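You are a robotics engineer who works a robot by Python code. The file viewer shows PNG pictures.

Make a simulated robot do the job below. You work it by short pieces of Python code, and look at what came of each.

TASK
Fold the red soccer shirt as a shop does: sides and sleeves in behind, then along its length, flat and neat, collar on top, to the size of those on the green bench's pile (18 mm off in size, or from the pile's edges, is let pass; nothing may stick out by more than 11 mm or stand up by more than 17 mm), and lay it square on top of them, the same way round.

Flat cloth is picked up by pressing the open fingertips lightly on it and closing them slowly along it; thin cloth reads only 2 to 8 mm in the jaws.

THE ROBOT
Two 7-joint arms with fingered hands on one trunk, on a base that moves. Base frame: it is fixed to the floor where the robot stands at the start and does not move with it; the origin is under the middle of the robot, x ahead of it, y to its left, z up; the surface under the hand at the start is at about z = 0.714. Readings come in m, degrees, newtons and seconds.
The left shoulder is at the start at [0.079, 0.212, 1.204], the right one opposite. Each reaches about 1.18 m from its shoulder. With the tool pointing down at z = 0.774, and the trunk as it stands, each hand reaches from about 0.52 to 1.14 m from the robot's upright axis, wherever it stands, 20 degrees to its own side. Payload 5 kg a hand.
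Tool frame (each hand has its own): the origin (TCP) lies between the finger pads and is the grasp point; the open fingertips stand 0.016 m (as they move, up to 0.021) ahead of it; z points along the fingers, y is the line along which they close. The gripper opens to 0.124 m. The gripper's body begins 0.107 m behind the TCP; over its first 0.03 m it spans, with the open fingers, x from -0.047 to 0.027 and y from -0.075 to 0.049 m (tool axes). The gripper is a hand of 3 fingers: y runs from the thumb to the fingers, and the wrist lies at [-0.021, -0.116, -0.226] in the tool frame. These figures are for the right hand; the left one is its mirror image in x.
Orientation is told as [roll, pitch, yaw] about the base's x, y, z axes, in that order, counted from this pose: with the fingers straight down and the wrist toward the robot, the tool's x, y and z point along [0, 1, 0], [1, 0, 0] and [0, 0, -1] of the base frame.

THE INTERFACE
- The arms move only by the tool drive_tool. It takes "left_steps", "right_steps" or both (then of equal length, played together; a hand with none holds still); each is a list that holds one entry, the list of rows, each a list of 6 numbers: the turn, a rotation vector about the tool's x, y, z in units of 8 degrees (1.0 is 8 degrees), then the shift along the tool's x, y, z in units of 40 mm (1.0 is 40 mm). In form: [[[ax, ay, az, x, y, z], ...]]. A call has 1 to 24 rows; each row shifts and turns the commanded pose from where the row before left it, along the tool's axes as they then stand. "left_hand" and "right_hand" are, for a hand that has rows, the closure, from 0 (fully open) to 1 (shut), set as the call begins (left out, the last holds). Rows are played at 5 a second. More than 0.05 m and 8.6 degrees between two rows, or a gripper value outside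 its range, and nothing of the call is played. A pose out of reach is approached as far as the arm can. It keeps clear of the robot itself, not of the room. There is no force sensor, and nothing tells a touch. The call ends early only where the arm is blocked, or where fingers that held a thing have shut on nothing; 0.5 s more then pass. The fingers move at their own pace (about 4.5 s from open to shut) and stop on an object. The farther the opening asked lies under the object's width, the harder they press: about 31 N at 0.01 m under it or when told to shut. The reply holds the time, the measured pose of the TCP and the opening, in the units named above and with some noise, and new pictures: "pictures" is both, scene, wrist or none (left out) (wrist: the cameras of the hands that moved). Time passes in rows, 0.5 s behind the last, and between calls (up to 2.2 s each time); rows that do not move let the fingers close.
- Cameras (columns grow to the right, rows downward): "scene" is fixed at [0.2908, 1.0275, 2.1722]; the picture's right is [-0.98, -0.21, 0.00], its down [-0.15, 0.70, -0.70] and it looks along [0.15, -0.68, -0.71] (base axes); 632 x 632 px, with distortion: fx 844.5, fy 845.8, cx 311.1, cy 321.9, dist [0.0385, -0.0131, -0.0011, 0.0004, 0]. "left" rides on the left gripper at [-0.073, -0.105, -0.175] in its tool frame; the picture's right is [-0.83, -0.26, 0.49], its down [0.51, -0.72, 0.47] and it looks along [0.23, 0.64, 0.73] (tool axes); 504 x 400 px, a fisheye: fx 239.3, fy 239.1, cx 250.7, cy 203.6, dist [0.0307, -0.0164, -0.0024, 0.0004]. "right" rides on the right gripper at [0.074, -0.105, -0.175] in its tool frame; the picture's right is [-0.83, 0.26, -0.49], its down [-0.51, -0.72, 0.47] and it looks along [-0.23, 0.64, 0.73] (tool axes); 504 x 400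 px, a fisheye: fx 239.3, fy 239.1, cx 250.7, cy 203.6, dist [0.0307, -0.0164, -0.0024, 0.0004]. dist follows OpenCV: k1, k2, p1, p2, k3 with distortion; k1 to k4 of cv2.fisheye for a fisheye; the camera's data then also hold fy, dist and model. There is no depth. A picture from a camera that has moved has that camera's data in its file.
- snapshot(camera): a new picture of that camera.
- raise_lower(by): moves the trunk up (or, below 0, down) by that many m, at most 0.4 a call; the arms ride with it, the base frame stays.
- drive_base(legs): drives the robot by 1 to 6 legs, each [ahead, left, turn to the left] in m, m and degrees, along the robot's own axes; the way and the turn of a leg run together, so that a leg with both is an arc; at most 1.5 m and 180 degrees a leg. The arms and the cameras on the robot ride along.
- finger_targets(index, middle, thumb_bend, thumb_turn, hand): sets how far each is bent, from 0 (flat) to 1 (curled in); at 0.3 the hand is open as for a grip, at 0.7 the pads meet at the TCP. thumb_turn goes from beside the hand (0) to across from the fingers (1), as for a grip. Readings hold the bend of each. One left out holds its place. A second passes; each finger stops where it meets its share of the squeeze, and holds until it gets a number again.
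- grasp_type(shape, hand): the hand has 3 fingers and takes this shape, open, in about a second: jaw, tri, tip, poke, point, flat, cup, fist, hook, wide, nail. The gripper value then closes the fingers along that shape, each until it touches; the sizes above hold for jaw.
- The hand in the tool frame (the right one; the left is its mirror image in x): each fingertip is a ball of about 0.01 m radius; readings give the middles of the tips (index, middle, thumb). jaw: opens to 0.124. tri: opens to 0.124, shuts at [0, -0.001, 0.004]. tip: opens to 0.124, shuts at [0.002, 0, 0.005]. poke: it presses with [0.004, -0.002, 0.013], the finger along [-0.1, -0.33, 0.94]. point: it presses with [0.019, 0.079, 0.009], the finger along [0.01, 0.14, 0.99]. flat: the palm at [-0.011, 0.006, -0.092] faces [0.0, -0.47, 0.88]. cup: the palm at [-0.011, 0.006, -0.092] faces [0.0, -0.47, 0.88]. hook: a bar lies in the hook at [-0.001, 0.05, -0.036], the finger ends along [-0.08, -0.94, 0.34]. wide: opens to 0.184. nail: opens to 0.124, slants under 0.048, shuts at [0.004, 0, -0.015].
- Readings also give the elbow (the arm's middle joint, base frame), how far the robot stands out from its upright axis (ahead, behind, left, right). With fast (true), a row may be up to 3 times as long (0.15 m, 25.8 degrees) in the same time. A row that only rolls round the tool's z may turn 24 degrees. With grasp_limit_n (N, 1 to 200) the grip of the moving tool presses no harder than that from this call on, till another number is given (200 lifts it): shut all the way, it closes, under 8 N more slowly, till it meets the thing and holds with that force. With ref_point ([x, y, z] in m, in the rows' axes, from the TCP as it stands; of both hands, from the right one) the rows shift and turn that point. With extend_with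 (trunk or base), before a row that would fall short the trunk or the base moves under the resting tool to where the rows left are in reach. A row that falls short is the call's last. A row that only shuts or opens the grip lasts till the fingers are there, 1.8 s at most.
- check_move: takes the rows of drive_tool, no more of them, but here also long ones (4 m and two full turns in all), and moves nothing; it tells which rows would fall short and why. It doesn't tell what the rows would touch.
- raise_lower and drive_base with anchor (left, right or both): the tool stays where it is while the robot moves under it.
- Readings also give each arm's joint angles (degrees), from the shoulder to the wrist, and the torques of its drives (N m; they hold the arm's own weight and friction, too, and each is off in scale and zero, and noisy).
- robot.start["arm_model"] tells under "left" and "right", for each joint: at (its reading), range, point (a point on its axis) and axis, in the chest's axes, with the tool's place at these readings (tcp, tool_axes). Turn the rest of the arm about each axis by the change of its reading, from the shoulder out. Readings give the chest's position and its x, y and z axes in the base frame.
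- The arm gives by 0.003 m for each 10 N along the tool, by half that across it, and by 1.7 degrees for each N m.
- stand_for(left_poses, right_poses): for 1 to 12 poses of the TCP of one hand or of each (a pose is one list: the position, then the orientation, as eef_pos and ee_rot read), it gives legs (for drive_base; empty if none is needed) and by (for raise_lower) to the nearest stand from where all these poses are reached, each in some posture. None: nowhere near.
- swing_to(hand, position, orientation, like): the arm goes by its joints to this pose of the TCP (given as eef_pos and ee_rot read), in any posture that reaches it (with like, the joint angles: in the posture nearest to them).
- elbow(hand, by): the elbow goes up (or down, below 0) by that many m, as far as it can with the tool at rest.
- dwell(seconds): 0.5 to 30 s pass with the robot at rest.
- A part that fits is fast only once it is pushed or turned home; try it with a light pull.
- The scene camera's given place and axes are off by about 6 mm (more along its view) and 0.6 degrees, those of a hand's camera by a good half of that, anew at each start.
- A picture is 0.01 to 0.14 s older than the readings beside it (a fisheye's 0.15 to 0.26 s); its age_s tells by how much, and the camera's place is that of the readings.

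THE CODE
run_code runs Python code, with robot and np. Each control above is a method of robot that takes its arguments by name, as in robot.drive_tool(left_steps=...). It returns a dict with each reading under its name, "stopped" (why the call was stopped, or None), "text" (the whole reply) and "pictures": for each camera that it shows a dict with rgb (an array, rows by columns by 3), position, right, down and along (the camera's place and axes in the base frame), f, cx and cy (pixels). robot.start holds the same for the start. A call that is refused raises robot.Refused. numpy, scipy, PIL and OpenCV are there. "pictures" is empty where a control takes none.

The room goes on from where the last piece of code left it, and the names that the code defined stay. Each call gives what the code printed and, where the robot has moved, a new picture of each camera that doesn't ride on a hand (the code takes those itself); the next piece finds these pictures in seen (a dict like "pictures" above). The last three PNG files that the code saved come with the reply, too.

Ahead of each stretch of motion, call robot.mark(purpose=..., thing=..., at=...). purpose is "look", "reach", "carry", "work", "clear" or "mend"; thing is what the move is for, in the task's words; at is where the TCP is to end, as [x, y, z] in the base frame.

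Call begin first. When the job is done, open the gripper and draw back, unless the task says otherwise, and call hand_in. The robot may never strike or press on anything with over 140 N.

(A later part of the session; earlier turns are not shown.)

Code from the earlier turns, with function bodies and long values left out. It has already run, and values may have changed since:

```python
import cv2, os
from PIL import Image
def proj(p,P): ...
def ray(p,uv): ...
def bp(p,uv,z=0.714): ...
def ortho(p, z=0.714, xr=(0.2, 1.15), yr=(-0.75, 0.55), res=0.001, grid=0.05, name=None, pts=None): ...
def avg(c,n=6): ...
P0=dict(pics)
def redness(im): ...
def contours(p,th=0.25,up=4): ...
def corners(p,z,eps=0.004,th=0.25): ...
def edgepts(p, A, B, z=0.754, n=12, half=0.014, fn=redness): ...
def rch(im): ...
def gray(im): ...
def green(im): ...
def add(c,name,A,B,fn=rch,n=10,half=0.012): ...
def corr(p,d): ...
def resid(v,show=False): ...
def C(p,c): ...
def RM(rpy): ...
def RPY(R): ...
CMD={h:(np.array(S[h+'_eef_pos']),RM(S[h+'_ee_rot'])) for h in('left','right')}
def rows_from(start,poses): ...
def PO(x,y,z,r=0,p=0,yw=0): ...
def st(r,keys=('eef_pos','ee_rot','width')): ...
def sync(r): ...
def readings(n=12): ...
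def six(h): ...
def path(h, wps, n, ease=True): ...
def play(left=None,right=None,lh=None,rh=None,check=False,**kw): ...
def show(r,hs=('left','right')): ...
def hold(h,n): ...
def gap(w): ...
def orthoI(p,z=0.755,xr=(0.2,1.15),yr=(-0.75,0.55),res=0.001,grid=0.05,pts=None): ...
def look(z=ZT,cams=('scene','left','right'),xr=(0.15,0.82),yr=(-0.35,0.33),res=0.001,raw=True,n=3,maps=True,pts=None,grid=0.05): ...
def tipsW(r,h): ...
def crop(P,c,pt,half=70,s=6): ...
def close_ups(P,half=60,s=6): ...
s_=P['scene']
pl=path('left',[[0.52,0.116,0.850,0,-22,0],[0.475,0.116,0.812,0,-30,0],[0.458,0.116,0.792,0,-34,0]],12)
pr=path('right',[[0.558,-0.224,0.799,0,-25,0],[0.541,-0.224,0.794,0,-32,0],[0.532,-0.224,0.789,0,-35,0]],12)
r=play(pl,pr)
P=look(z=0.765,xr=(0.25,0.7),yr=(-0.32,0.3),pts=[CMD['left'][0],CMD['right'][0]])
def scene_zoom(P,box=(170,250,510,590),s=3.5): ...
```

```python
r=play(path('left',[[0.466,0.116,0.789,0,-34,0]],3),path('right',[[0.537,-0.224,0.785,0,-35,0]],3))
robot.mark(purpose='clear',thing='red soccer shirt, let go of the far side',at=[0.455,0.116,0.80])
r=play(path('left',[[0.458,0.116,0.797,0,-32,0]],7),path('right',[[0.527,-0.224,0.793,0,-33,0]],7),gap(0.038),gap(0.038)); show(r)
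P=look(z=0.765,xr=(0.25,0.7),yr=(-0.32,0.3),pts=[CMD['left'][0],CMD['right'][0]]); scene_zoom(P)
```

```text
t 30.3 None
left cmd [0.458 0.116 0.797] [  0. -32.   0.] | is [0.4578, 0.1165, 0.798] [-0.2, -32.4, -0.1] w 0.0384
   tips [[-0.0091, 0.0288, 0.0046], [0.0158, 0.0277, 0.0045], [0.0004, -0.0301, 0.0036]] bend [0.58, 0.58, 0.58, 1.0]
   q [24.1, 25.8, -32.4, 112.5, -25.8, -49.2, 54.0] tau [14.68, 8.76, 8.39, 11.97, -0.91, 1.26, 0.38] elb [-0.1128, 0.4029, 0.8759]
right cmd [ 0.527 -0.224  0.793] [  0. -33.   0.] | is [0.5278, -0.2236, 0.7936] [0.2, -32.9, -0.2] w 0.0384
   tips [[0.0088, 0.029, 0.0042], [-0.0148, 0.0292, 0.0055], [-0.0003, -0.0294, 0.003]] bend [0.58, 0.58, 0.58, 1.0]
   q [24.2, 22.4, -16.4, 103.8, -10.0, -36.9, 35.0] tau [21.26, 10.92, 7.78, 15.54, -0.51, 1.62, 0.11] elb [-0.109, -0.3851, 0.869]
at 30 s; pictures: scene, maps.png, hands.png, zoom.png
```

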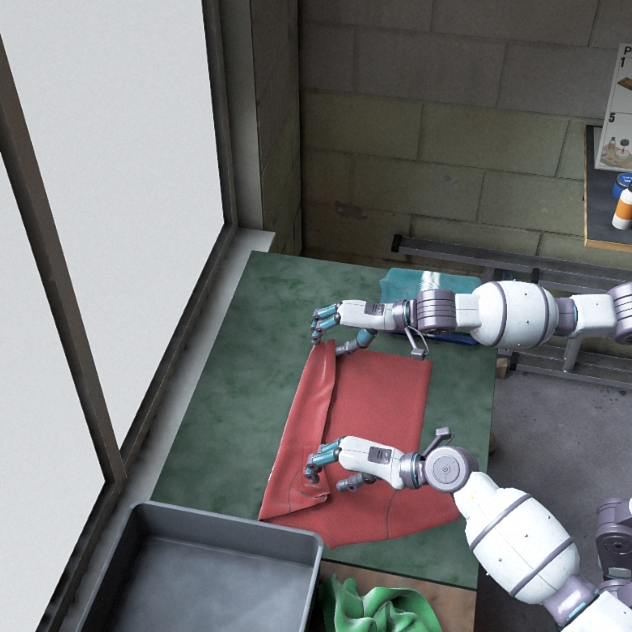

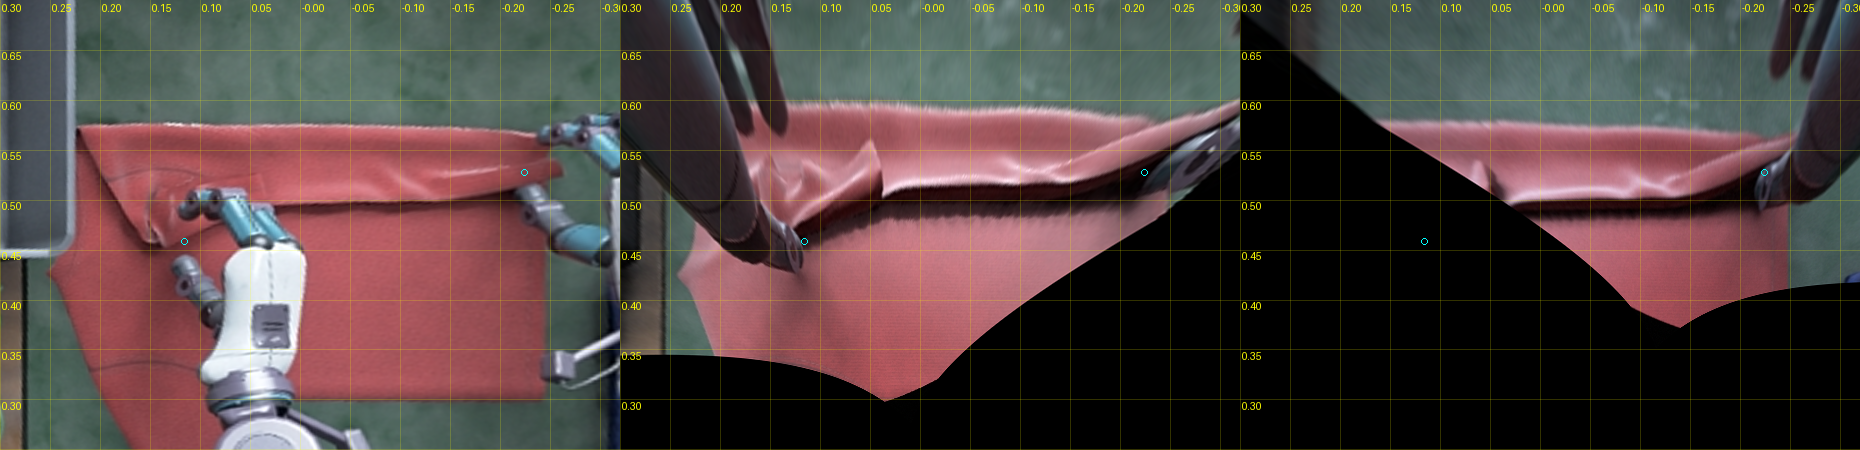

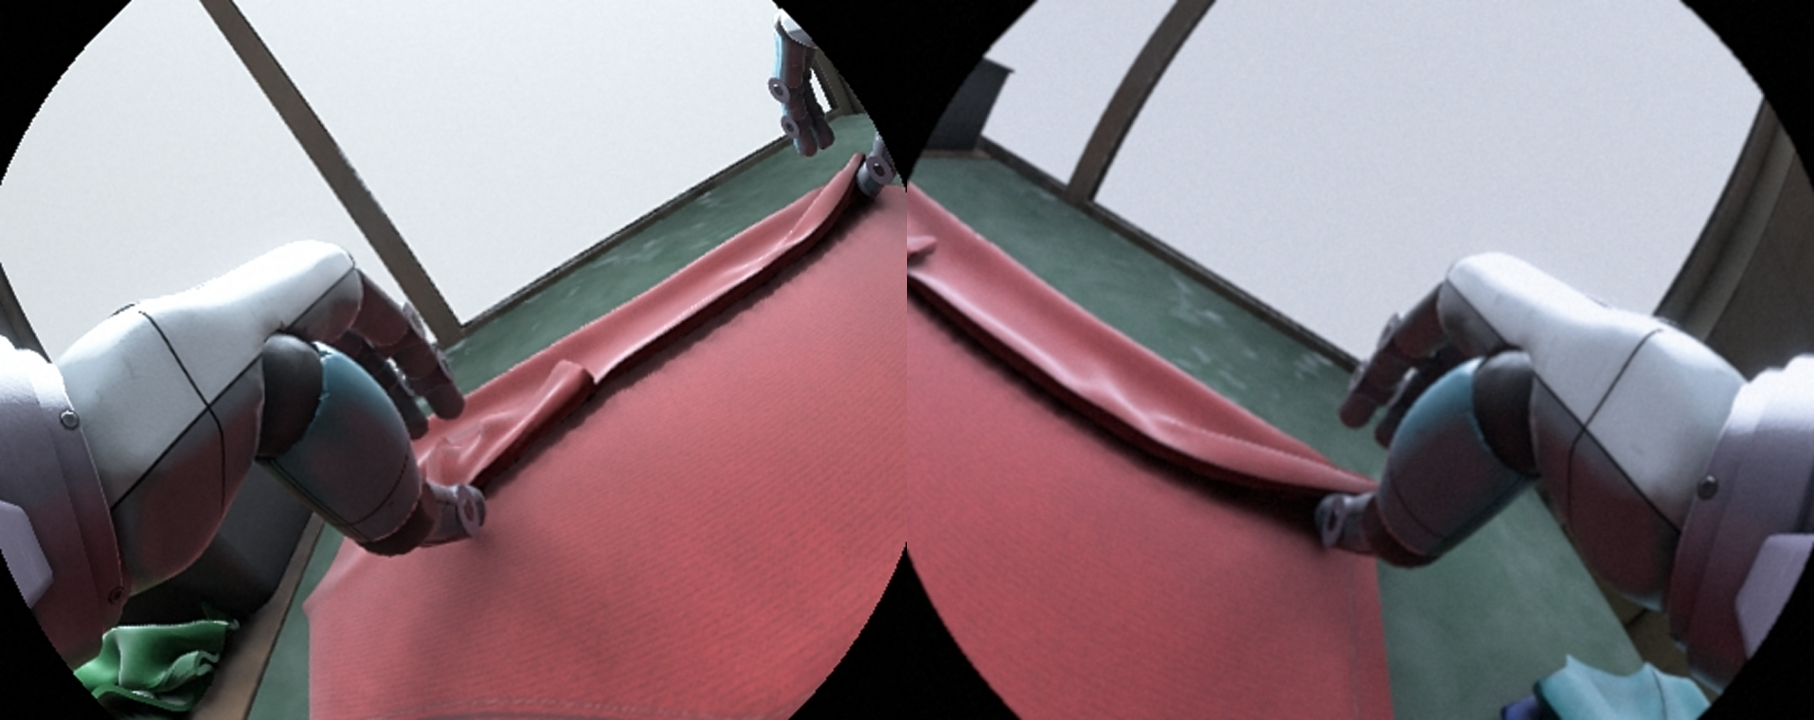

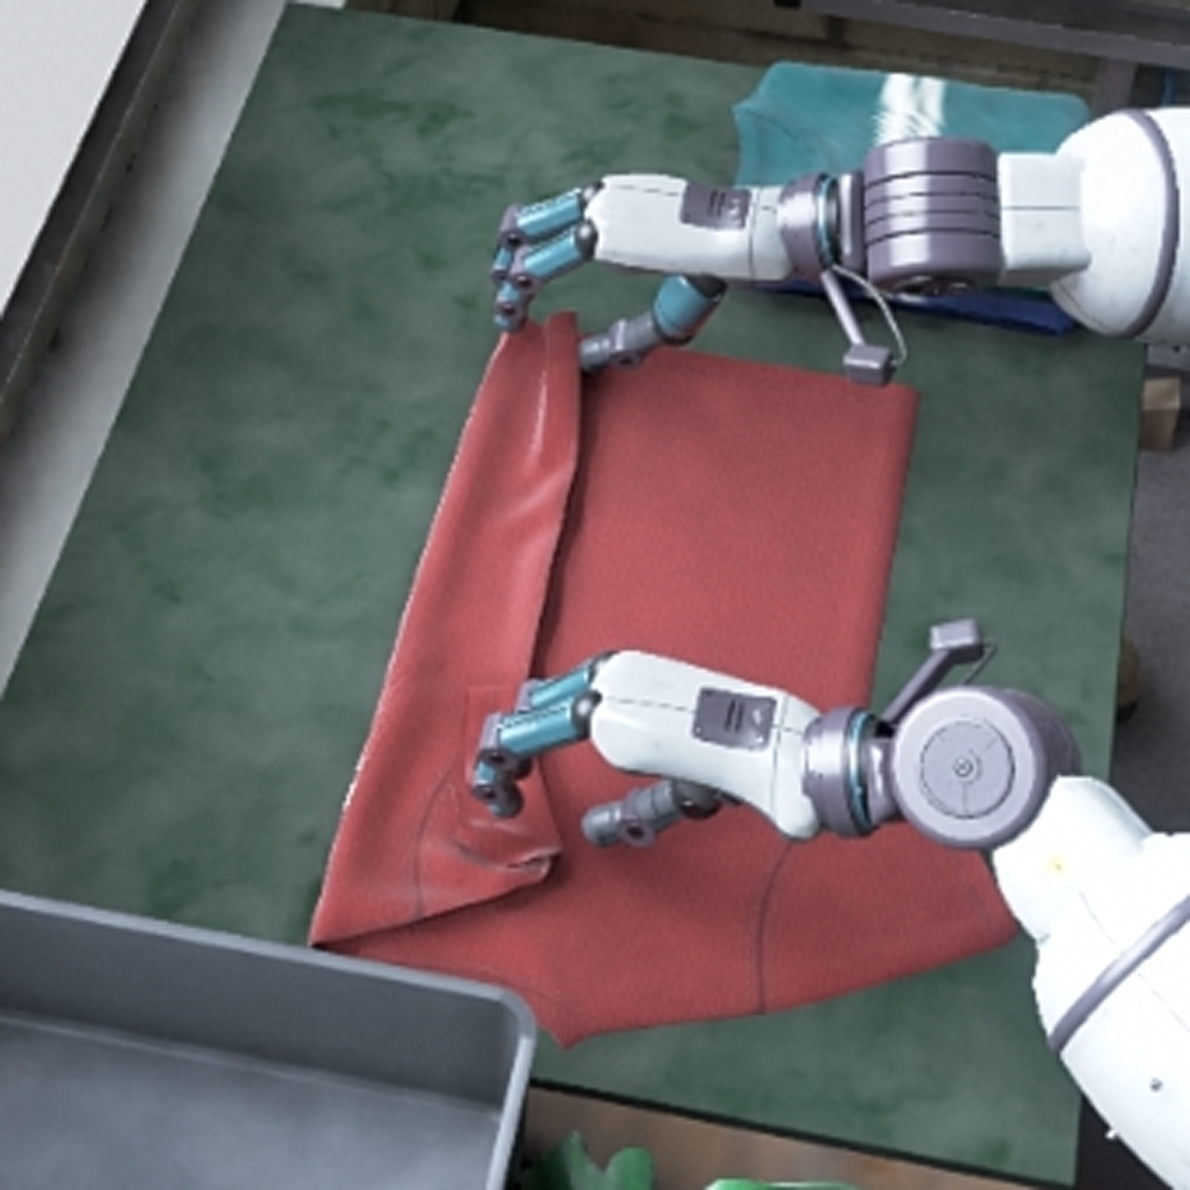

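```python
P=look(maps=False,raw=False,n=8)
def cr(P,c,pt,half,size=800,g=0.8):
    u,v=proj(P[c],np.array(pt,float)).round().astype(int); im=np.pad(P[c]['rgb'],((half,half),(half,half),(0,0)))[v:v+2*half,u:u+2*half]
    im=(255*(im/255.)**g).astype(np.uint8); print(c,'origin',u-half,v-half,'scale',size/2/half)
    return cv2.resize(im,(size,size),interpolation=cv2.INTER_CUBIC)
Image.fromarray(np.hstack([cr(P,'scene',[0.5,0.1,0.77],50),cr(P,'left',[0.5,0.08,0.77],80)])).save('close.png')
def tri(*obs):
    A=np.zeros((3,3));b=np.zeros(3)
    for p,uv in obs:
        d=ray(p,uv)[0]; M=np.eye(3)-np.outer(d,d); A+=M; b+=M@p['position']
    X=np.linalg.solve(A,b); return X,[float(np.linalg.norm(proj(p,X)-uv).round(1)) for p,uv in obs]
```

```text
scene origin 260 421 scale 8.0
left origin 215 150 scale 5.0
at 30 s; pictures: close.png
```

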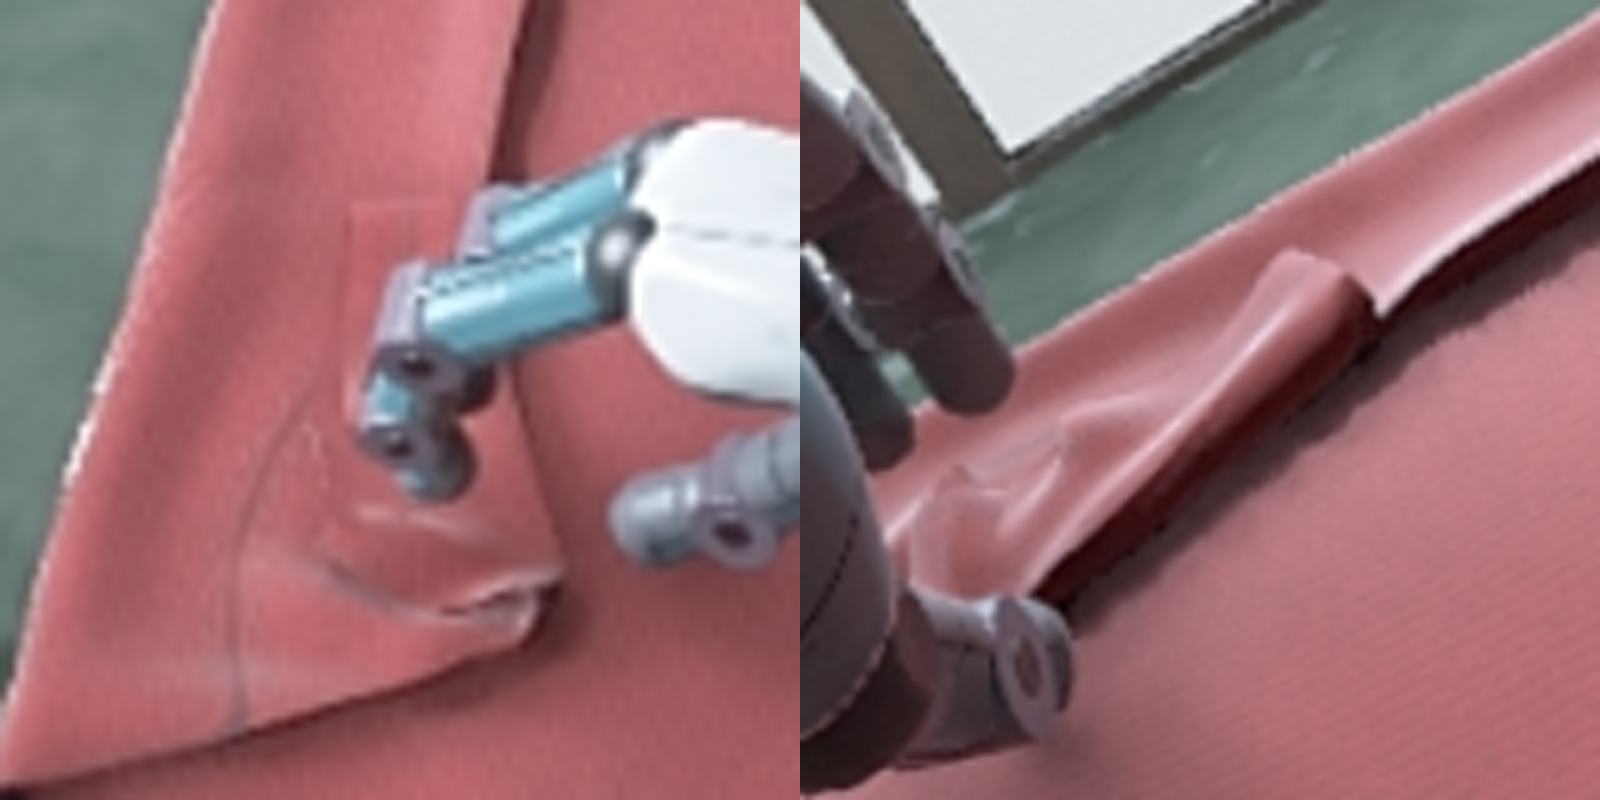

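```python
sc=lambda u,v:(P['scene'],np.array([260+u/8-0.44,421+v/8-0.44])); lc=lambda u,v:(P['left'],np.array([215+(u-800)/5-0.4,150+v/5-0.4]))
print('corner',tri(sc(355,205),lc(1290,250)))
print('tip?',tri(sc(305,425),lc(960,465)), tri(sc(305,425),lc(1060,425)))
print('edge',tri(sc(350,400),lc(1110,400)), tri(sc(305,540),lc(915,510)))
for u,v in[(355,205),(350,400),(305,425),(310,555),(560,580),(520,640),(490,205),(515,380)]:
    print((u,v),bp(*sc(u,v),0.775))
```

```text
corner (array([0.5241, 0.049 , 0.779 ]), [0.7, 1.1])
tip? (array([0.5148, 0.13  , 0.7851]), [4.8, 8.0]) (array([0.5216, 0.1136, 0.7725]), [0.6, 1.0])
edge (array([0.514 , 0.1012, 0.7731]), [1.0, 1.7]) (array([0.5122, 0.1502, 0.7771]), [1.6, 2.6])
(355, 205) [[0.5243 0.0477 0.775 ]]
(350, 400) [[0.5127 0.1046 0.775 ]]
(305, 425) [[0.5218 0.114  0.775 ]]
(310, 555) [[0.5123 0.1497 0.775 ]]
(560, 580) [[0.4523 0.1437 0.775 ]]
(520, 640) [[0.4583 0.162  0.775 ]]
(490, 205) [[0.4912 0.0405 0.775 ]]
(515, 380) [[0.4744 0.0903 0.775 ]]
at 30 s; pictures: none, as the robot has not moved
```

```python
robot.mark(purpose='work',thing='red soccer shirt, brush the far cuff flat',at=[0.39,0.08,0.795])
pl1=path('left',[[0.495,0.115,0.812,0,-8,0],[0.519,0.112,0.803,0,10,0],[0.521,0.112,0.791,0,18,0]],10)
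save=CMD['left']; CMD['left']=PO(*pl1[-1]); pl2=path('left',[[0.46,0.094,0.791,0,18,0],[0.40,0.078,0.793,0,16,0],[0.375,0.078,0.805,0,12,0]],14); CMD['left']=save
pl=np.vstack([pl1,pl2])
pr=path('right',[[0.497,-0.224,0.796,0,-30,0],[0.46,-0.224,0.82,0,-20,0],[0.39,-0.224,0.835,0,-6,0],[0.345,-0.224,0.825,0,0,0]],24)
play(pl,pr,check=True)
r=play(pl,pr); show(r)
P=look(z=0.765,xr=(0.15,0.65),yr=(-0.32,0.3),pts=[CMD['left'][0],CMD['right'][0]]); scene_zoom(P)
```

```text
left_steps max step 0.015 6.4
right_steps max step 0.011 2.2
['every row is in reach']
t 35.5 None
left cmd [0.375 0.078 0.805] [ 0. 12.  0.] | is [0.3746, 0.0782, 0.806] [0.2, 12.0, 0.1] w 0.0384
   tips [[-0.0086, 0.0272, 0.0052], [0.0165, 0.029, 0.0049], [0.0004, -0.0301, 0.0036]] bend [0.58, 0.58, 0.58, 1.0]
   q [39.8, 23.7, -36.2, 113.9, 15.7, -95.4, 41.4] tau [19.65, 5.63, 9.9, 9.52, -0.48, 0.77, 0.38] elb [0.004, 0.384, 0.9019]
right cmd [ 0.345 -0.224  0.825] [0. 0. 0.] | is [0.3463, -0.2234, 0.8256] [-0.1, -0.3, -0.1] w 0.0384
   tips [[0.0088, 0.029, 0.0042], [-0.0148, 0.0292, 0.0055], [-0.0003, -0.0294, 0.003]] bend [0.58, 0.58, 0.58, 1.0]
   q [22.0, 32.8, -17.3, 125.6, 14.8, -81.4, 31.6] tau [16.28, 14.63, 9.44, 13.98, -0.56, 1.23, 0.12] elb [-0.128, -0.4621, 0.9061]
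at 35 s; pictures: scene, maps.png, hands.png, zoom.png
```

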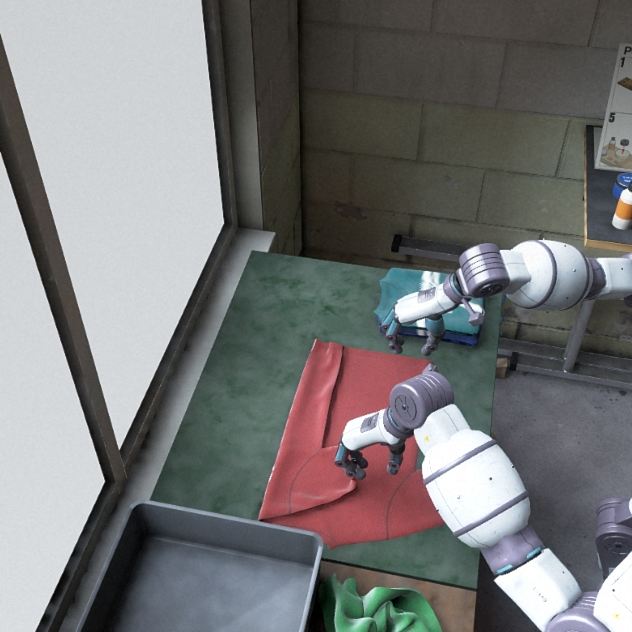

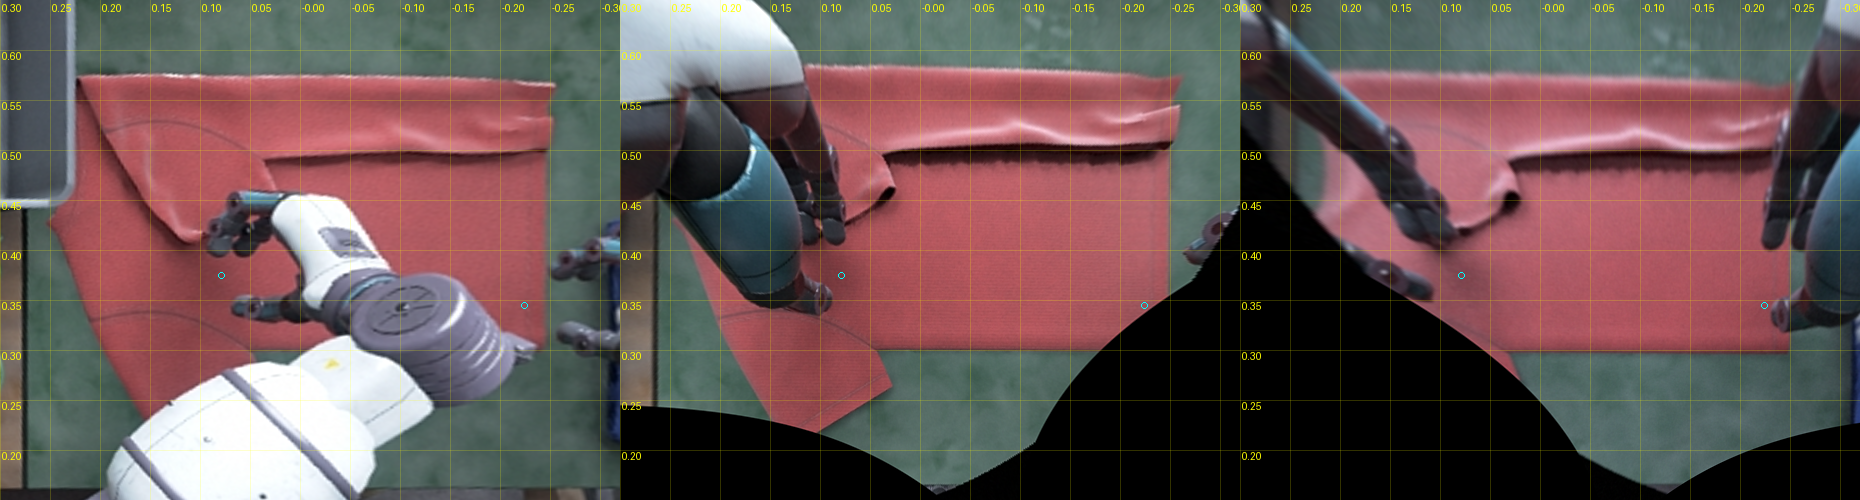

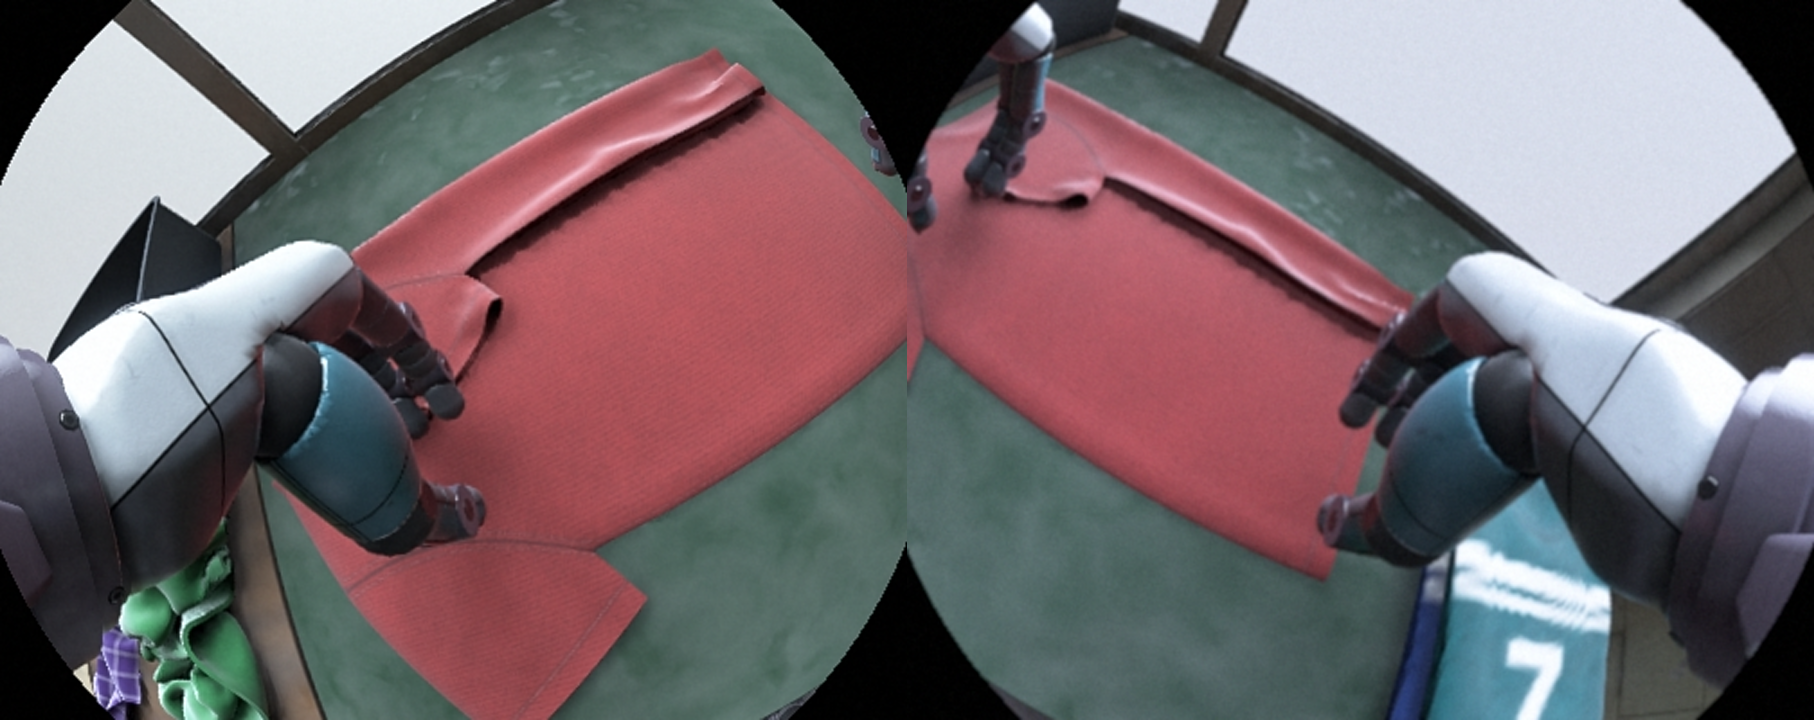

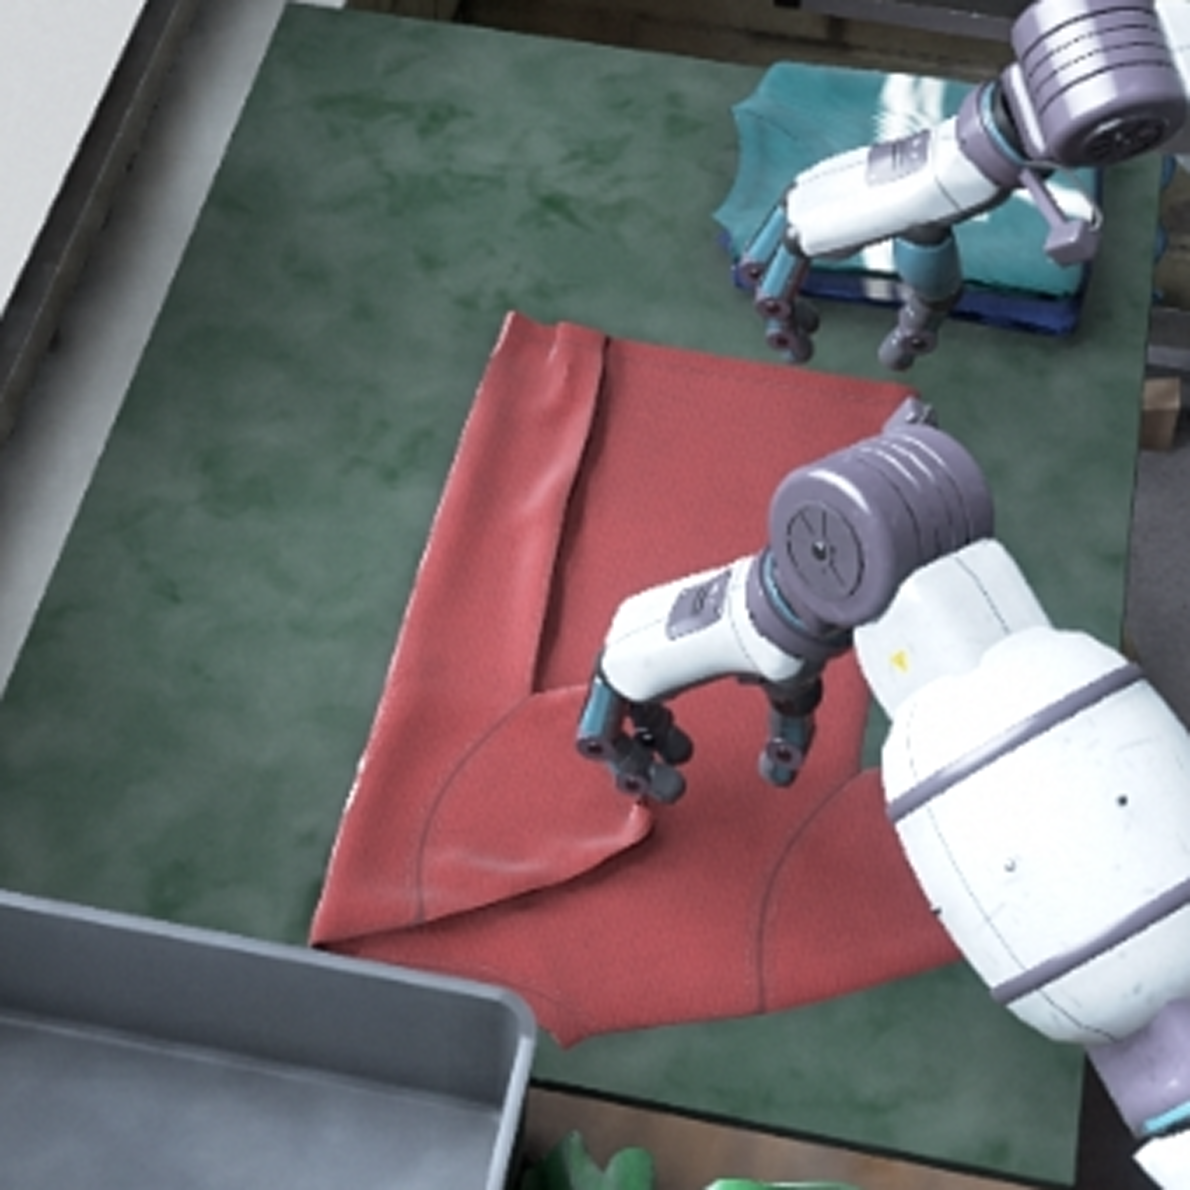

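```python
P=look(maps=False,raw=False,n=8)
a=np.hstack([cr(P,'left',[0.53,-0.22,0.765],40,600),cr(P,'left',[0.45,0.06,0.765],45,600),cr(P,'right',[0.44,0.08,0.765],45,600)])
b=np.hstack([cr(P,'scene',[0.53,-0.22,0.765],30,600),cr(P,'scene',[0.45,0.12,0.765],35,600),cr(P,'right',[0.53,-0.19,0.765],45,600)])
Image.fromarray(np.vstack([a,b])).save('close.png')
```

```text
left origin 359 7 scale 7.5
left origin 212 144 scale 6.666666666666667
right origin 20 55 scale 6.666666666666667
scene origin 298 322 scale 10.0
scene origin 298 451 scale 8.571428571428571
right origin 200 111 scale 6.666666666666667
at 35 s; pictures: close.png
```

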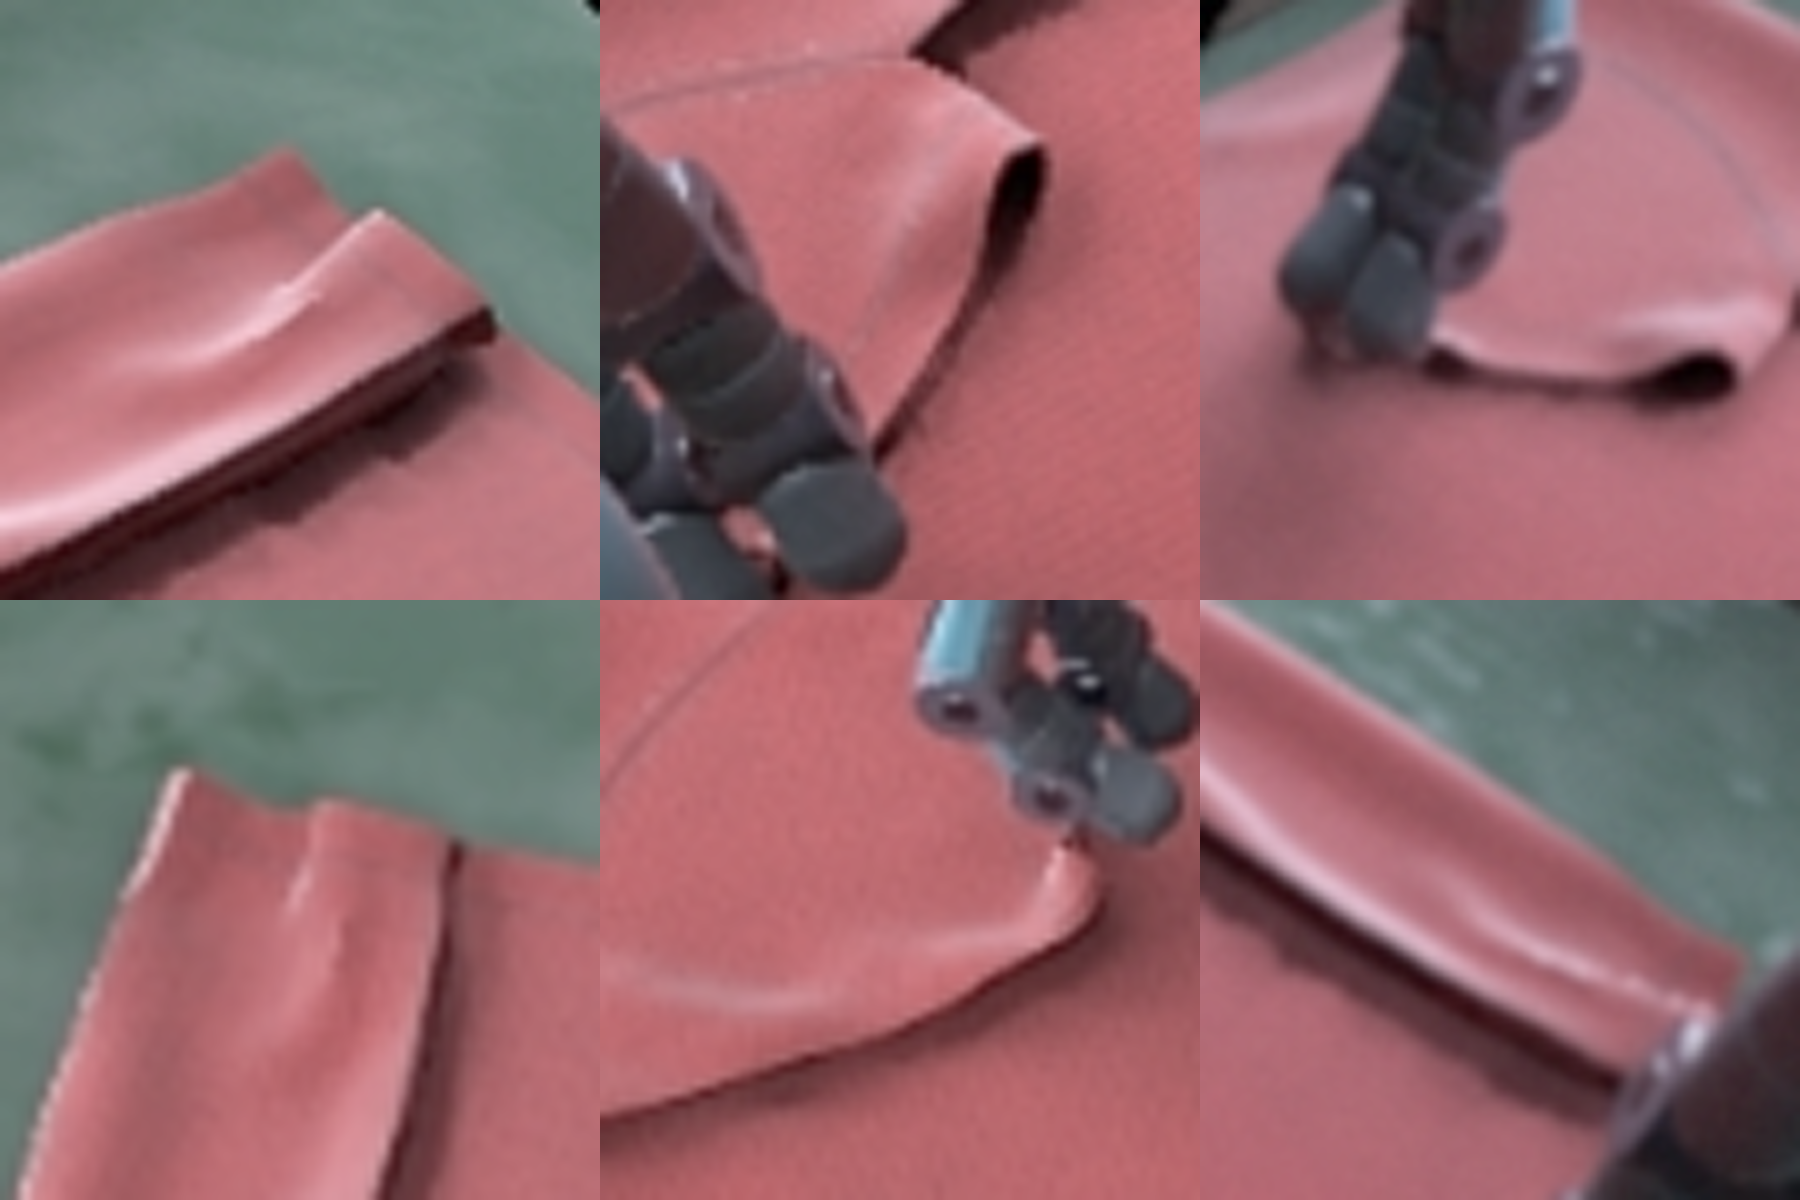

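```python
robot.mark(purpose='reach',thing='red soccer shirt, near sleeve and hem corner',at=[0.238,0.127,0.775])
pl=path('left',[[0.32,0.098,0.818,0,5,0],[0.255,0.124,0.805,0,0,0],[0.238,0.127,0.781,0,-1.5,0]],12)
pr=path('right',[[0.336,-0.225,0.80,0,-1,0],[0.334,-0.225,0.779,0,-1.5,0]],12)
play(pl,pr,check=True)
r=play(pl,pr,gap(0.034),gap(0.034)); show(r)
tp=np.vstack([tipsW(r,'left'),tipsW(r,'right')])
P=look(z=0.757,cams=('left','right'),xr=(0.16,0.42),yr=(-0.3,0.22),res=0.0006,pts=tp,grid=0.02)
```

```text
left_steps max step 0.019 1.7
right_steps max step 0.005 0.2
['every row is in reach']
t 38.3 None
left cmd [0.238 0.127 0.781] [ 0.  -1.5  0. ] | is [0.2368, 0.1269, 0.7818] [0.3, -1.5, -0.1] w 0.0355
   tips [[-0.0091, 0.0269, 0.0047], [0.0151, 0.0266, 0.0042], [-0.0005, -0.0273, 0.0031]] bend [0.59, 0.6, 0.59, 1.0]
   q [17.8, 37.0, -37.3, 133.6, -1.8, -81.3, 50.7] tau [8.58, 14.15, 8.1, 10.89, -0.75, 1.25, 0.36] elb [-0.161, 0.482, 0.917]
right cmd [ 0.334 -0.225  0.779] [ 0.  -1.5  0. ] | is [0.3344, -0.2244, 0.779] [0.1, -1.2, -0.1] w 0.0342
   tips [[0.0088, 0.0266, 0.0044], [-0.0145, 0.0255, 0.0047], [-0.0002, -0.027, 0.003]] bend [0.59, 0.59, 0.59, 1.0]
   q [17.5, 32.9, -18.2, 123.2, 11.6, -74.2, 32.5] tau [14.68, 13.52, 10.07, 14.04, -0.75, 1.31, 0.19] elb [-0.1602, -0.4618, 0.9039]
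at 38 s; pictures: scene, maps.png, hands.png
```

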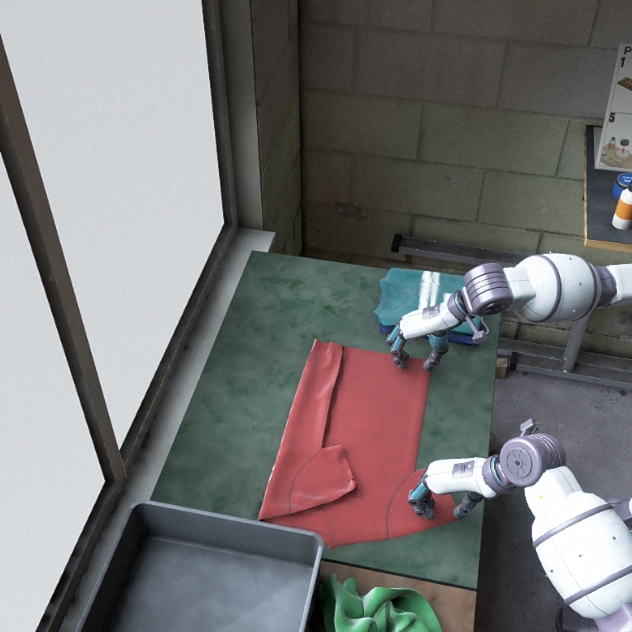

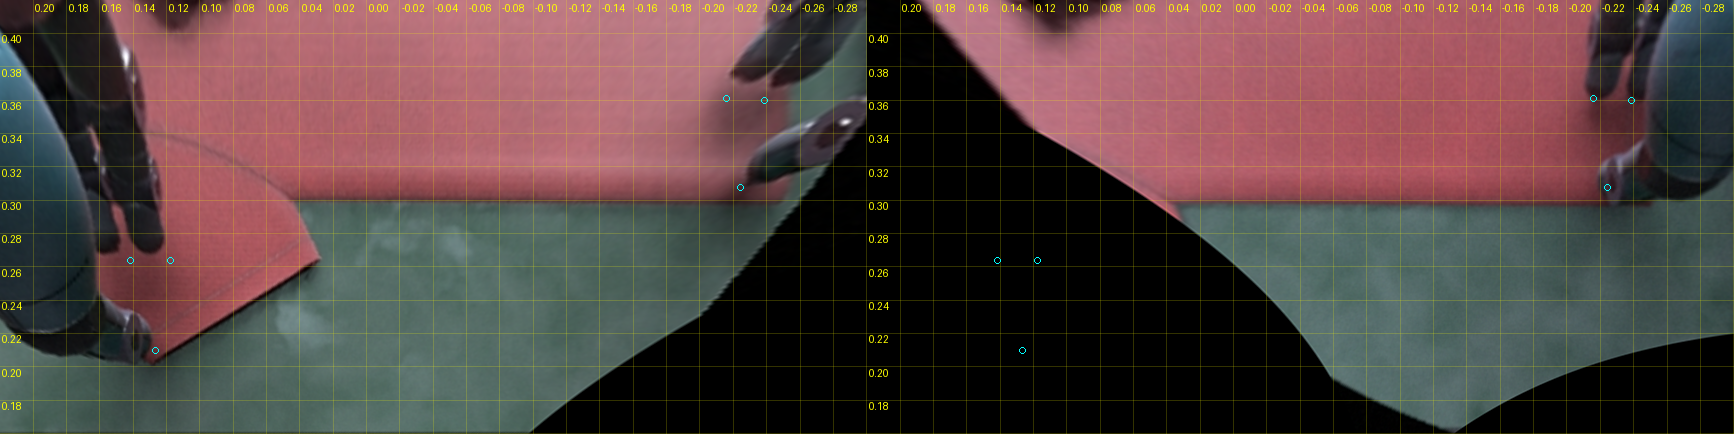

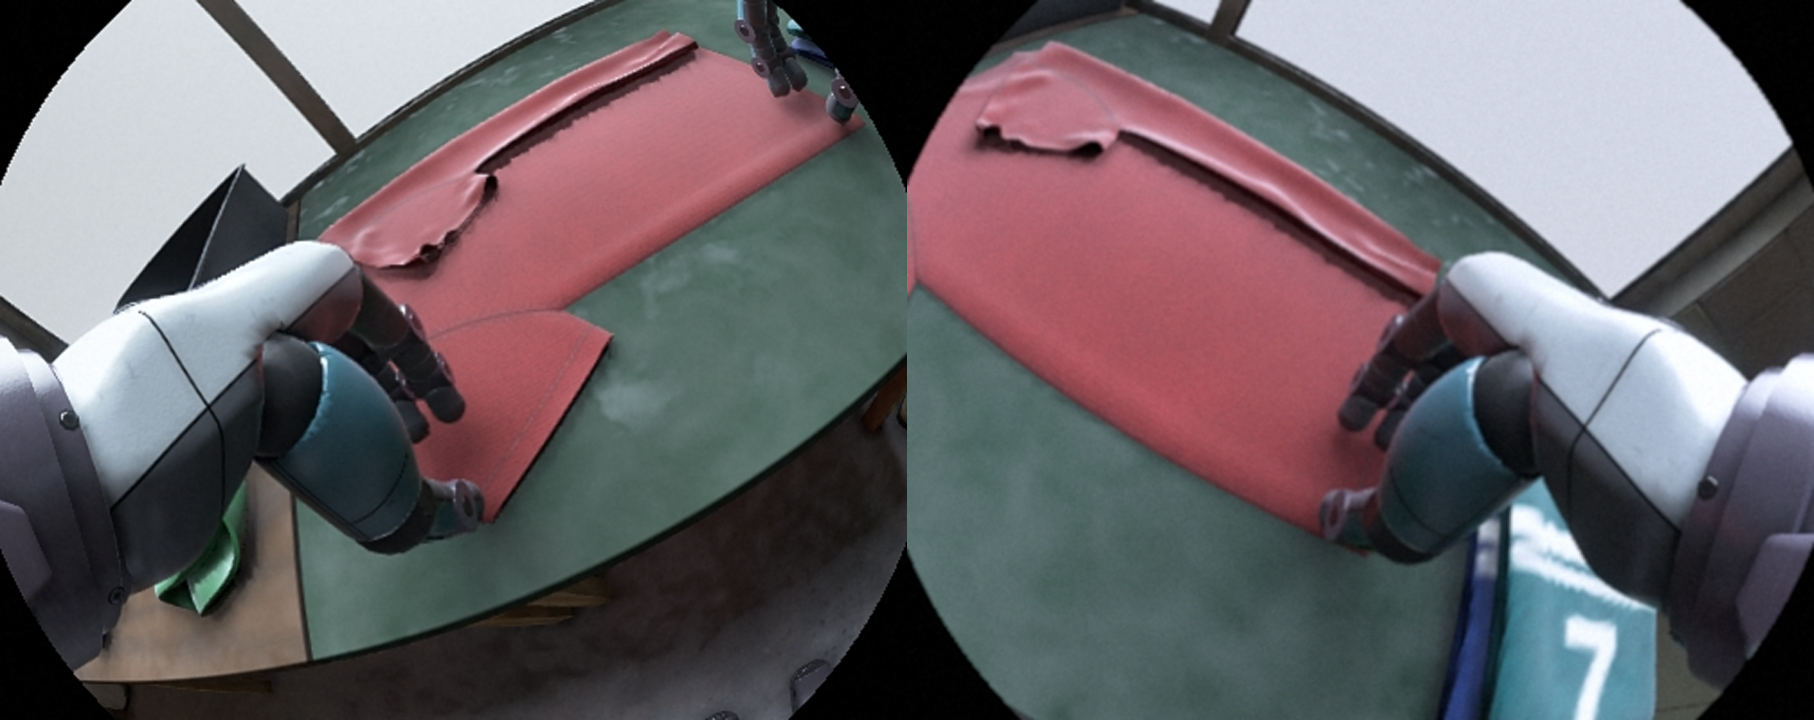

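```python
r=play(path('left',[[0.241,0.130,0.773,0,-1.5,0]],3),path('right',[[0.334,-0.225,0.770,0,-1.5,0]],3)); show(r)
```

```text
t 39.4 None
left cmd [0.241 0.13  0.773] [ 0.  -1.5  0. ] | is [0.2402, 0.1296, 0.7757] [0.2, -1.5, -0.1] w 0.0358
   tips [[-0.0091, 0.0269, 0.0047], [0.0151, 0.0266, 0.0042], [-0.0015, -0.0268, 0.0027]] bend [0.59, 0.6, 0.58, 1.0]
   q [17.7, 37.1, -37.1, 132.6, -1.5, -80.2, 50.7] tau [7.27, 13.92, 8.16, 9.93, -0.75, 0.51, 0.2] elb [-0.1611, 0.483, 0.9169]
right cmd [ 0.334 -0.225  0.77 ] [ 0.  -1.5  0. ] | is [0.3346, -0.2245, 0.773] [0.2, -1.2, -0.1] w 0.0346
   tips [[0.0088, 0.0266, 0.0044], [-0.0145, 0.0255, 0.0047], [-0.0002, -0.027, 0.003]] bend [0.59, 0.59, 0.58, 1.0]
   q [17.3, 32.7, -18.3, 122.5, 11.4, -73.4, 32.4] tau [12.67, 14.75, 8.56, 11.25, -0.33, 0.8, -0.03] elb [-0.161, -0.4608, 0.9031]
at 39 s; pictures: scene
```

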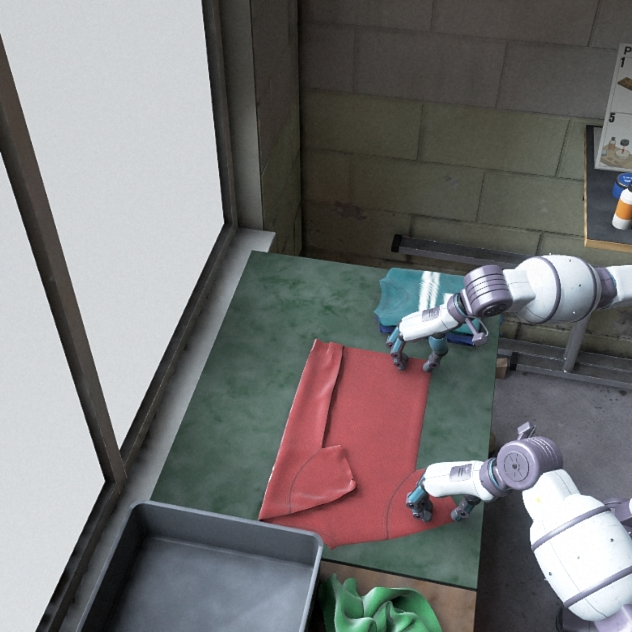

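```python
robot.mark(purpose='work',thing='red soccer shirt, pinch the near side',at=[0.262,0.13,0.773])
pl=path('left',[[0.262,0.130,0.7722,0,-1.8,0]],6,ease=False); pl=np.vstack([pl,pl[-1:],pl[-1:]])
pr=path('right',[[0.355,-0.225,0.7688,0,-1.8,0]],6,ease=False); pr=np.vstack([pr,pr[-1:],pr[-1:]])
r=play(pl,pr,1.0,1.0); show(r)
P=look(z=0.76,xr=(0.15,0.65),yr=(-0.32,0.3),pts=[CMD['left'][0],CMD['right'][0]]); close_ups(P)
```

```text
t 41.5 None
left cmd [0.262  0.13   0.7722] [ 0.  -1.8  0. ] | is [0.2614, 0.1305, 0.7762] [-0.2, -1.8, -0.1] w 0.0
   tips [[-0.0095, 0.0044, 0.0059], [0.0175, -0.0007, 0.0038], [0.0007, -0.01, 0.0058]] bend [0.69, 0.72, 0.7, 1.0]
   q [19.5, 36.5, -36.4, 130.7, 0.1, -79.3, 49.8] tau [7.38, 14.43, 7.72, 9.08, -0.71, 0.25, 0.27] elb [-0.1492, 0.479, 0.915]
right cmd [ 0.355  -0.225   0.7688] [ 0.  -1.8  0. ] | is [0.3557, -0.2234, 0.7726] [-0.2, -1.8, 0.0] w 0.0
   tips [[0.0103, -0.0002, 0.0038], [-0.0163, 0.0029, 0.0043], [-0.0019, -0.0081, 0.0034]] bend [0.71, 0.71, 0.7, 1.0]
   q [19.6, 31.9, -18.9, 120.2, 11.2, -73.0, 31.6] tau [13.1, 13.71, 9.21, 10.56, -0.72, 0.71, 0.04] elb [-0.1449, -0.454, 0.8999]
at 42 s; pictures: scene, maps.png, hands.png, close.png
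```

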